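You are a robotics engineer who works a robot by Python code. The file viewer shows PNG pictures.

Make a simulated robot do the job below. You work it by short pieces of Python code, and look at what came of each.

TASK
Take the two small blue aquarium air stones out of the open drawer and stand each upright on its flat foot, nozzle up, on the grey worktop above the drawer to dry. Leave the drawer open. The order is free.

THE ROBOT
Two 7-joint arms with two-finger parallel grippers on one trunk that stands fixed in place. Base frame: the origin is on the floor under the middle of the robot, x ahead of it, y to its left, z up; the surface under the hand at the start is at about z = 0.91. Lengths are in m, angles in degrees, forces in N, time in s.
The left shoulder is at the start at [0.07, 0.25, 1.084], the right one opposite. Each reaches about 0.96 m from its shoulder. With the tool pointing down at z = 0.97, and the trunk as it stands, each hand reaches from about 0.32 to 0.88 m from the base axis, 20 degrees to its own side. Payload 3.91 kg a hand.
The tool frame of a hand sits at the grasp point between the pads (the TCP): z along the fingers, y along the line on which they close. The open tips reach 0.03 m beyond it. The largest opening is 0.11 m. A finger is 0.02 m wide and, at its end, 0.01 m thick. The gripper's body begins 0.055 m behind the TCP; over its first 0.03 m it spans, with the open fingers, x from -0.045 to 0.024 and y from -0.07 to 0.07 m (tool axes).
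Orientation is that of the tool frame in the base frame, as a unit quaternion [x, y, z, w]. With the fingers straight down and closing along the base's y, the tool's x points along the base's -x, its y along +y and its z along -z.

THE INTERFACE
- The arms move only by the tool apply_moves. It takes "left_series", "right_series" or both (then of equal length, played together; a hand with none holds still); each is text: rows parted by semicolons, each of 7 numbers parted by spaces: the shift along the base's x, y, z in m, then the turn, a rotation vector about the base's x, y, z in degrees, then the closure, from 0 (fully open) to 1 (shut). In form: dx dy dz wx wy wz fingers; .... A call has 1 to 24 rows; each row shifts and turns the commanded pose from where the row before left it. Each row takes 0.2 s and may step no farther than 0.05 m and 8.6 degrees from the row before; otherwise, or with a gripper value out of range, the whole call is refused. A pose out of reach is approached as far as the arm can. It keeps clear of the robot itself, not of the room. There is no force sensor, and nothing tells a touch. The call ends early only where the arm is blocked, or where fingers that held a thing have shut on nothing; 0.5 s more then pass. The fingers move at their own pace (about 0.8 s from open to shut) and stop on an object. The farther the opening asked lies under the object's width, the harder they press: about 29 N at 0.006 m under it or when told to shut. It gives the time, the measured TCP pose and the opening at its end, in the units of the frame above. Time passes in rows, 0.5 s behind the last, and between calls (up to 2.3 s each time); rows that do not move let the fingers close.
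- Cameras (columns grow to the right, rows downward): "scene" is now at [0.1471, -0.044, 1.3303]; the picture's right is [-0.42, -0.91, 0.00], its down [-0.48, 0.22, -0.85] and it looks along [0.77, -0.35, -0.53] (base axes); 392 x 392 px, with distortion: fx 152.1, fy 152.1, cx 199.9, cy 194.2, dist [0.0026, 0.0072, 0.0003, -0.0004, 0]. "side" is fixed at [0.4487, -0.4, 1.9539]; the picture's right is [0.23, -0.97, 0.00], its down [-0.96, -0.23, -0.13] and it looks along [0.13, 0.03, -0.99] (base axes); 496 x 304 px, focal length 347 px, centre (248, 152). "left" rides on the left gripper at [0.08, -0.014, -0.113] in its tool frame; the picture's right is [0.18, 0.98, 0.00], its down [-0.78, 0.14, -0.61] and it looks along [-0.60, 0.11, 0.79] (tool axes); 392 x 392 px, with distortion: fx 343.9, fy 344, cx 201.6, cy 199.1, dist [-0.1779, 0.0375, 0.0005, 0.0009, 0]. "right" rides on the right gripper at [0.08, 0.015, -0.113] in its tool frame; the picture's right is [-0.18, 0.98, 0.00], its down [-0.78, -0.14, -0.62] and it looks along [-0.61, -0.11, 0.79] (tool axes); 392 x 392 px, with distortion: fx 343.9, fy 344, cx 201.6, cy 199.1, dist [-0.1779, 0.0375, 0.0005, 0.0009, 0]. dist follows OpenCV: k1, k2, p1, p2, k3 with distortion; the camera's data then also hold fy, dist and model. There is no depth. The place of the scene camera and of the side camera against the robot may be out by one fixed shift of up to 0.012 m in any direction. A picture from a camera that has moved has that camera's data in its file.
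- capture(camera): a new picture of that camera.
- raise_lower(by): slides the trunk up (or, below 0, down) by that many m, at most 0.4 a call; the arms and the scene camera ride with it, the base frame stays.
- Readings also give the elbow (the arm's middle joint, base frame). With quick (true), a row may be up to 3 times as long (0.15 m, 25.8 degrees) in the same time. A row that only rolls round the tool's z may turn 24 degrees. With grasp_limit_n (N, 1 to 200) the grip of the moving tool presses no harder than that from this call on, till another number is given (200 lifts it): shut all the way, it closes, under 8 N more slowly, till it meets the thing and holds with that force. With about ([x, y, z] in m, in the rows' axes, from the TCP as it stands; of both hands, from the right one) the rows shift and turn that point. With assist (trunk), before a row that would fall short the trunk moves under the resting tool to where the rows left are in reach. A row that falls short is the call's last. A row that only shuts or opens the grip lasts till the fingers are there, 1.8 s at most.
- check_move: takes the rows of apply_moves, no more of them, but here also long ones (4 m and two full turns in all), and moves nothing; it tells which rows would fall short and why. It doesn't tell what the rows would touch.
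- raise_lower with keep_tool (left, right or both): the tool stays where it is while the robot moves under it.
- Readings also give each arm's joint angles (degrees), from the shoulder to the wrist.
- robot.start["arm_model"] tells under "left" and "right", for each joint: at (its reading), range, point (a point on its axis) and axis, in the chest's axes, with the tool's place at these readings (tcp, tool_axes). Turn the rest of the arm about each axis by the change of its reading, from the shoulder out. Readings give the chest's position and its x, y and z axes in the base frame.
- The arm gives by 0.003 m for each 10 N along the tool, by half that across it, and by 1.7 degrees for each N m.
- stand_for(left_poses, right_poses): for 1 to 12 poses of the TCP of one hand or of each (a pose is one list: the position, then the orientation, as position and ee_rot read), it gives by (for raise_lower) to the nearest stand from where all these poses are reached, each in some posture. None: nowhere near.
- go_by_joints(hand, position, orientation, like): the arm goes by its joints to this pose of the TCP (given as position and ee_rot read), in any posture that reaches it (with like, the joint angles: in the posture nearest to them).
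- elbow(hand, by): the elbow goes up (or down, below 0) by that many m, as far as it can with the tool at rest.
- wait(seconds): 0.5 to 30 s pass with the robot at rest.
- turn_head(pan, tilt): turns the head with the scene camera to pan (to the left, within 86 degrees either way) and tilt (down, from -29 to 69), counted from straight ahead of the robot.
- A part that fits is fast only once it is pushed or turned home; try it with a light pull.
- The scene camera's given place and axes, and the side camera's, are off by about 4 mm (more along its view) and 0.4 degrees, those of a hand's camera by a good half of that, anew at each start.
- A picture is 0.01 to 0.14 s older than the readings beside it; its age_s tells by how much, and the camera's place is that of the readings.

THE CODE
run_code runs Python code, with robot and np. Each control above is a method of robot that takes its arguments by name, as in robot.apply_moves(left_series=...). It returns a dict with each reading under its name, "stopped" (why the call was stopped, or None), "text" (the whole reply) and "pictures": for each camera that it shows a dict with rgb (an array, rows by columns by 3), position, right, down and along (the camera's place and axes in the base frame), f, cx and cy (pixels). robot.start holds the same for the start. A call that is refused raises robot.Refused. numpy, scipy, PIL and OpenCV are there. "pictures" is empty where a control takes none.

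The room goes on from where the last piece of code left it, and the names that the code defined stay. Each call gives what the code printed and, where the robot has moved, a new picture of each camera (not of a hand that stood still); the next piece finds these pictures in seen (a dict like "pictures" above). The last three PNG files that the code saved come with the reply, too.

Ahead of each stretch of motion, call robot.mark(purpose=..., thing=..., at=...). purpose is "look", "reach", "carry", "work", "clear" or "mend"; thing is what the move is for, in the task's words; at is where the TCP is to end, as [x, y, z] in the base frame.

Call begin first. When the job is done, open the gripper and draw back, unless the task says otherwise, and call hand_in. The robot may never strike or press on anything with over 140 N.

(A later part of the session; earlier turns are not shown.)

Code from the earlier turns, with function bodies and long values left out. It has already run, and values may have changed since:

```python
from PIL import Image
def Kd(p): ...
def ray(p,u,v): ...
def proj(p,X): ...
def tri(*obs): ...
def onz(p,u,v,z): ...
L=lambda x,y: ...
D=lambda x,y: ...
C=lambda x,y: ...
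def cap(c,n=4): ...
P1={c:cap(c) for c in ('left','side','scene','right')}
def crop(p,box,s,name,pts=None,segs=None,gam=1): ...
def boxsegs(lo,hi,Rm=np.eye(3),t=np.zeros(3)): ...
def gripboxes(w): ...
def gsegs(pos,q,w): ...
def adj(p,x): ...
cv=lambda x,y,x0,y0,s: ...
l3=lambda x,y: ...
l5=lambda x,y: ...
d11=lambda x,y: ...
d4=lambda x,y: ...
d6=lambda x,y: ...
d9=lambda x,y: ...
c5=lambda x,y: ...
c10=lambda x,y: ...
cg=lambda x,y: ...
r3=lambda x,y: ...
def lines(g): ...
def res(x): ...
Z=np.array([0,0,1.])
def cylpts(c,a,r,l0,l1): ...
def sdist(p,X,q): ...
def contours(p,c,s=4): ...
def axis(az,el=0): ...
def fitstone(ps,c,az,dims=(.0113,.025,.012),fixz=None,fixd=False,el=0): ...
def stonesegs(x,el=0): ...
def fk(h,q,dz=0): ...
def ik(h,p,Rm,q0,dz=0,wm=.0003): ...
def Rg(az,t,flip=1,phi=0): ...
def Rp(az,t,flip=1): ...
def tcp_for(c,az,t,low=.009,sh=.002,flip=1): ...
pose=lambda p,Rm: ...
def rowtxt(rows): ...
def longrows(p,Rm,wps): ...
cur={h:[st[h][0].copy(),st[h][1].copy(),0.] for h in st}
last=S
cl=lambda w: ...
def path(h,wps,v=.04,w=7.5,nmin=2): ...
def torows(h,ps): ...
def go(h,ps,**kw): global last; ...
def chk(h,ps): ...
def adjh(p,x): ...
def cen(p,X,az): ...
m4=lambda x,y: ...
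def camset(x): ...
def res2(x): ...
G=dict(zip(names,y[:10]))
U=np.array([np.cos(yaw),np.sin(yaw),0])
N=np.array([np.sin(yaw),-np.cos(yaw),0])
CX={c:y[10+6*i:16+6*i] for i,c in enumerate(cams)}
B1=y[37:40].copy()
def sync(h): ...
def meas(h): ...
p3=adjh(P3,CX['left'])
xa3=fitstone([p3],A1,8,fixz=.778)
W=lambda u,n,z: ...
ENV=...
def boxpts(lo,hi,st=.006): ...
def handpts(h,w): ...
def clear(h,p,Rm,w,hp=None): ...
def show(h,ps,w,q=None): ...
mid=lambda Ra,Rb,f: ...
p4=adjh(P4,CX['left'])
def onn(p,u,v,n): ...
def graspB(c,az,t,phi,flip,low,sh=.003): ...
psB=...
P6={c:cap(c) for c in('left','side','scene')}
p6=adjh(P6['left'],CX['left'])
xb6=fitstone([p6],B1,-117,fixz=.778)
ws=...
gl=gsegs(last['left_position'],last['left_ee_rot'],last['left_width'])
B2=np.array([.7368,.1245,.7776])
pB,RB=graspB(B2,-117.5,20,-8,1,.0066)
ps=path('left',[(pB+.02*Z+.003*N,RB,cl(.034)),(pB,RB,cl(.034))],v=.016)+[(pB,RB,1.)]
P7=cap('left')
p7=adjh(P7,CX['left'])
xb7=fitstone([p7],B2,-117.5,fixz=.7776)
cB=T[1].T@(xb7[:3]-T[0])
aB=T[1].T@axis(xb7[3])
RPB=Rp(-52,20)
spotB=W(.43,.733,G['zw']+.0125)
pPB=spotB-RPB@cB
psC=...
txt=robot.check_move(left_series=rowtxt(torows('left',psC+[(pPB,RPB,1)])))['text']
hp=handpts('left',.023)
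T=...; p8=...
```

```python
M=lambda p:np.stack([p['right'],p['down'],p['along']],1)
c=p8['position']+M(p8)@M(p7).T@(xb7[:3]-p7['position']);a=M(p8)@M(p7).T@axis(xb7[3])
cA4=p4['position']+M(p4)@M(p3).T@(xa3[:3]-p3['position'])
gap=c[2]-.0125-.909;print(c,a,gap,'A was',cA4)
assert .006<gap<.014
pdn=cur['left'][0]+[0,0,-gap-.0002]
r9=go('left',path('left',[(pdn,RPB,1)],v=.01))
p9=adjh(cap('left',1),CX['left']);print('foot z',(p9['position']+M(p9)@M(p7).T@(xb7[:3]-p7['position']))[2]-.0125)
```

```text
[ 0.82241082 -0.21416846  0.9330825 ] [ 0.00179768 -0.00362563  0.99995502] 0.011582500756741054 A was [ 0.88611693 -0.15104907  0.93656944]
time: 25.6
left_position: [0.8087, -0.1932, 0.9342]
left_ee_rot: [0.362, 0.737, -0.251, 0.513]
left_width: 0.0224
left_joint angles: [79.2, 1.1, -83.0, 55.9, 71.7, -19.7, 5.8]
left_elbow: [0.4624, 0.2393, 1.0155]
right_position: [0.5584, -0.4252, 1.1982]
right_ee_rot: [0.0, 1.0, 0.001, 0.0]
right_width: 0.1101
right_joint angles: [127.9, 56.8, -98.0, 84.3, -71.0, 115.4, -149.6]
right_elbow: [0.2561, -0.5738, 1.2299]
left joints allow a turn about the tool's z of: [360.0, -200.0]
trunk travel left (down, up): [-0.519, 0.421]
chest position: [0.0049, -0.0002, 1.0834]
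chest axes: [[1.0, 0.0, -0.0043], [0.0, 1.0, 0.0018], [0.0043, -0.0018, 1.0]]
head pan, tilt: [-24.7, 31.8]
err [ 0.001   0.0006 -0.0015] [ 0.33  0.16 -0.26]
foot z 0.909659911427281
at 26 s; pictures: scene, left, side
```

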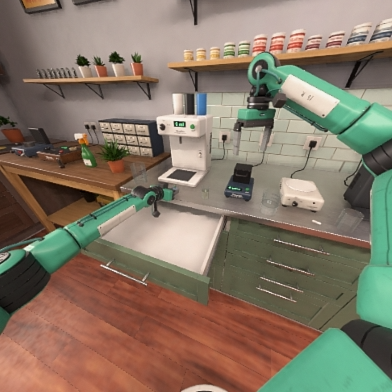

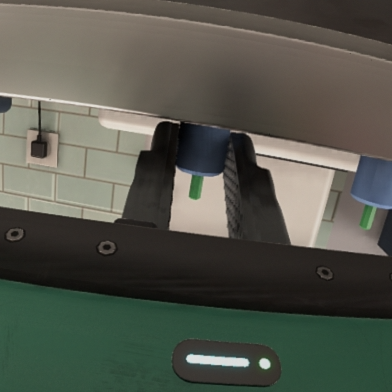

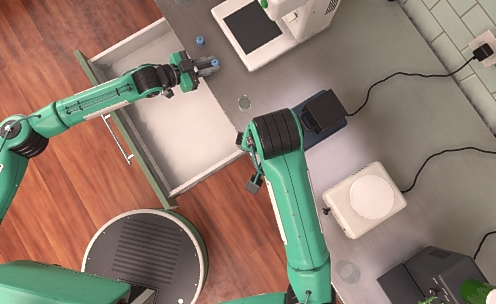

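```python
b1=pdn-.05*RPB[:,2]+[0,0,.015];b2=pdn-.13*RPB[:,2]+[0,0,.05]
cur['left'][2]=cl(.048)
ps=[(pdn,RPB,cl(.048))]+path('left',[(b1,RPB,cl(.048)),(b2,RPB,0.)],v=.035)
show('left',ps,.048)
assert min(clear('left',b2,RPB,.11).values())>.04
robot.mark(purpose='clear',thing='second air stone',at=list(map(float,b2)))
r10=go('left',ps)
PF={c:cap(c) for c in('left','side','scene')}
Image.fromarray(PF['left']['rgb'][:220][::-1,::-1]).resize((1176,660),Image.BICUBIC).save('a.png')
crop(PF['side'],(60,0,360,230),4,'b.png')
crop(PF['scene'],(130,150,230,215),10,'c.png')
```

```text
[ 0.808 -0.194  0.936] [('fing/top', 0.007), ('fing/A', 0.033), ('body/top', 0.033)] [ 79.   1. -83.  55.  72. -19.   6.] 0.0
[ 0.8   -0.184  0.944] [('fing/top', 0.015), ('fing/A', 0.034), ('body/top', 0.048)] [ 79.   3. -82.  59.  68. -21.  10.] 0.0
[ 0.785 -0.165  0.961] [('fing/top', 0.032), ('fing/A', 0.04), ('body/top', 0.077)] [ 79.   7. -81.  66.  62. -24.  16.] 0.0
[ 0.769 -0.144  0.98 ] [('fing/top', 0.051), ('fing/A', 0.057), ('cam/panel', 0.095)] [ 79.  11. -79.  73.  59. -27.  19.] 0.0
[ 0.753 -0.124  1.001] [('fing/top', 0.077), ('fing/A', 0.083), ('cam/panel', 0.089)] [ 80.  15. -78.  79.  58. -29.  22.] 0.0
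[ 0.739 -0.106  1.02 ] [('cam/panel', 0.094), ('fing/top', 0.105), ('fing/A', 0.109)] [ 81.  18. -77.  84.  58. -31.  24.] 0.0
[ 0.732 -0.098  1.03 ] [('cam/panel', 0.1), ('fing/top', 0.119), ('fing/A', 0.123)] [ 82.  20. -77.  86.  58. -33.  24.] 0.0
time: 27.6
left_position: [0.7327, -0.0968, 1.0315]
left_ee_rot: [0.361, 0.737, -0.254, 0.512]
left_width: 0.1099
left_joint angles: [83.0, 20.2, -77.8, 86.9, 59.2, -32.0, 25.0]
left_elbow: [0.4506, 0.3699, 1.0402]
right_position: [0.5584, -0.4251, 1.1982]
right_ee_rot: [0.0, 1.0, 0.001, 0.0]
right_width: 0.1101
right_joint angles: [127.9, 56.8, -98.0, 84.2, -71.0, 115.4, -149.8]
right_elbow: [0.2566, -0.573, 1.2256]
left joints allow a turn about the tool's z of: [360.0, -190.0]
trunk travel left (down, up): [-0.519, 0.421]
chest position: [0.0047, -0.0013, 1.0834]
chest axes: [[1.0, -0.0001, -0.004], [0.0001, 1.0, 0.0011], [0.004, -0.0011, 1.0]]
head pan, tilt: [-24.7, 31.8]
err [0.0002 0.0008 0.0013] [ 0.06  0.39 -0.38]
at 28 s; pictures: scene, left, side, a.png, b.png, c.png
```

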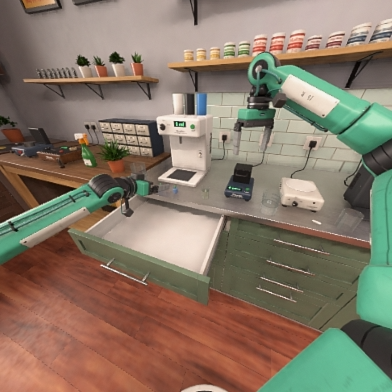

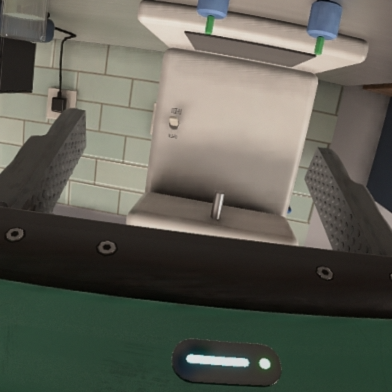

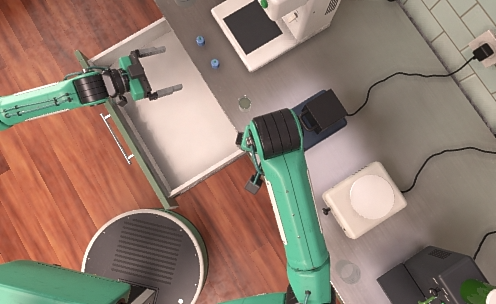

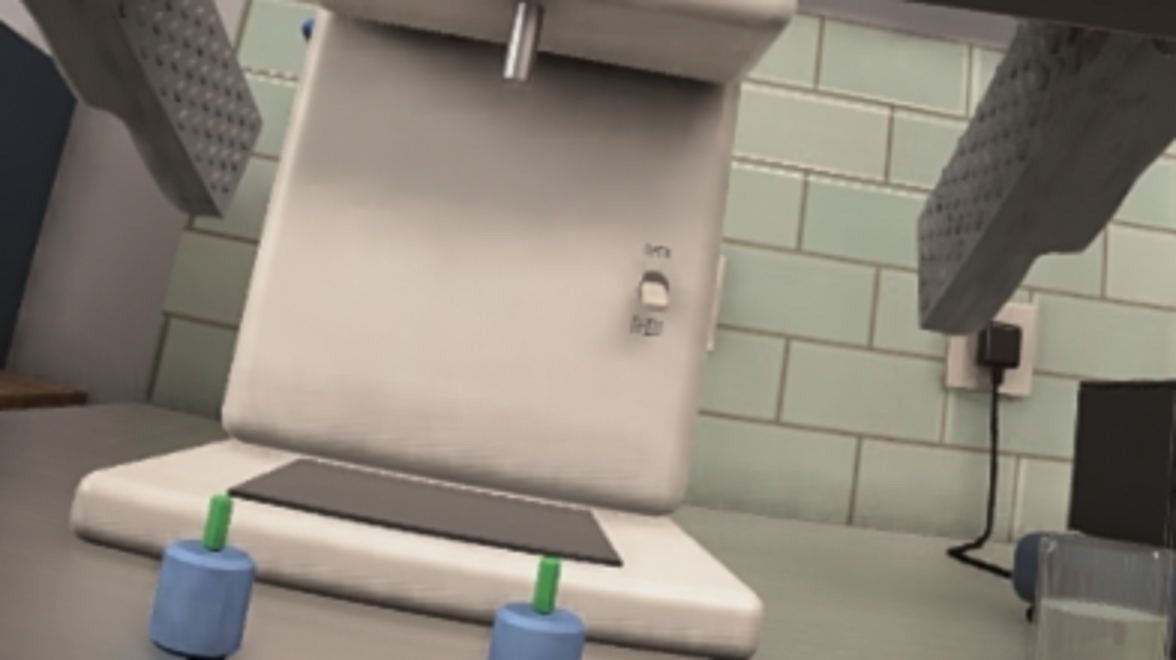

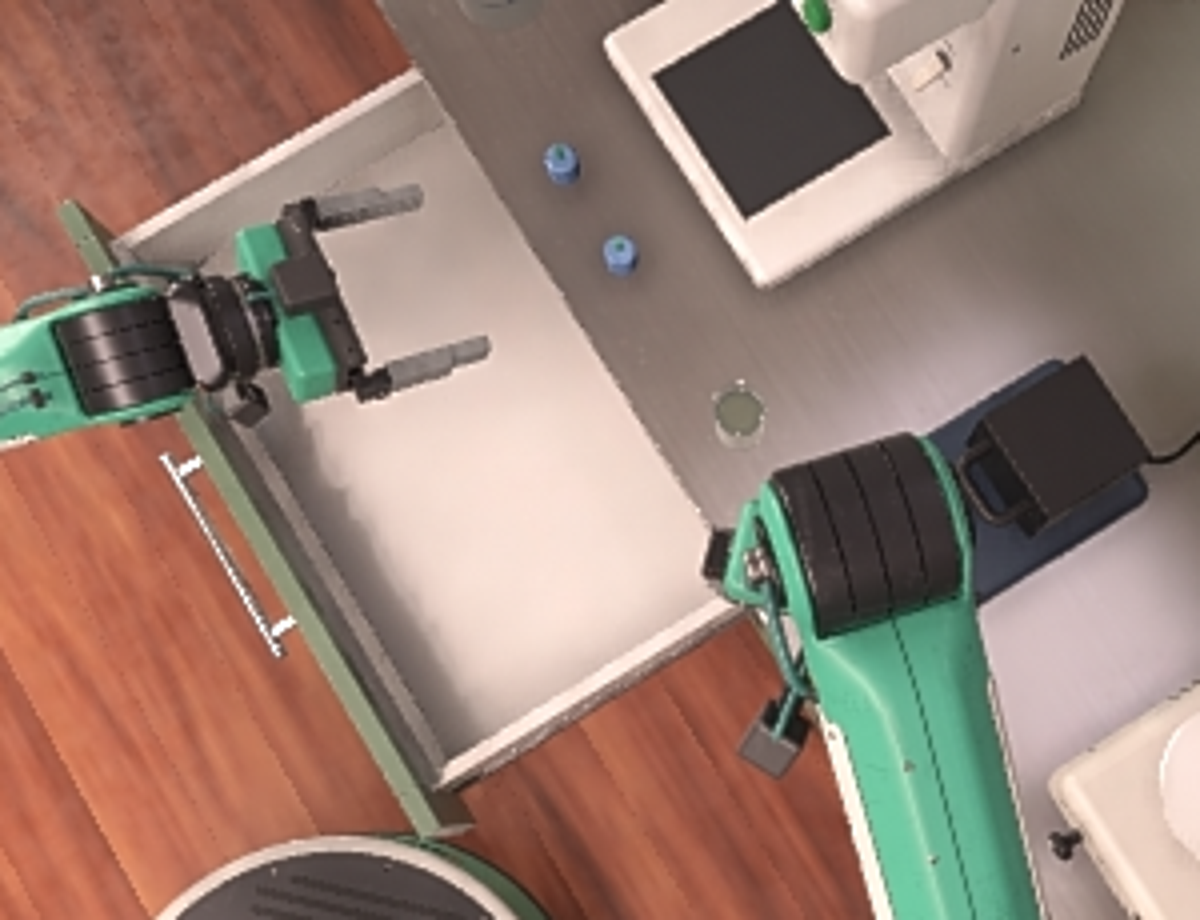

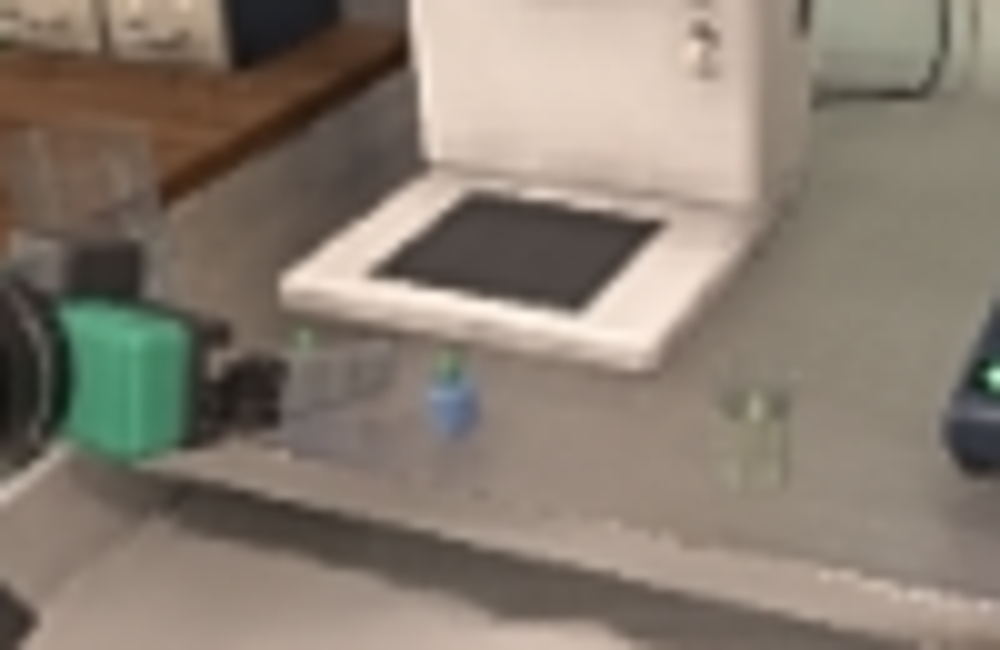

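Request:
hand_in()

```text
Handed in.
```

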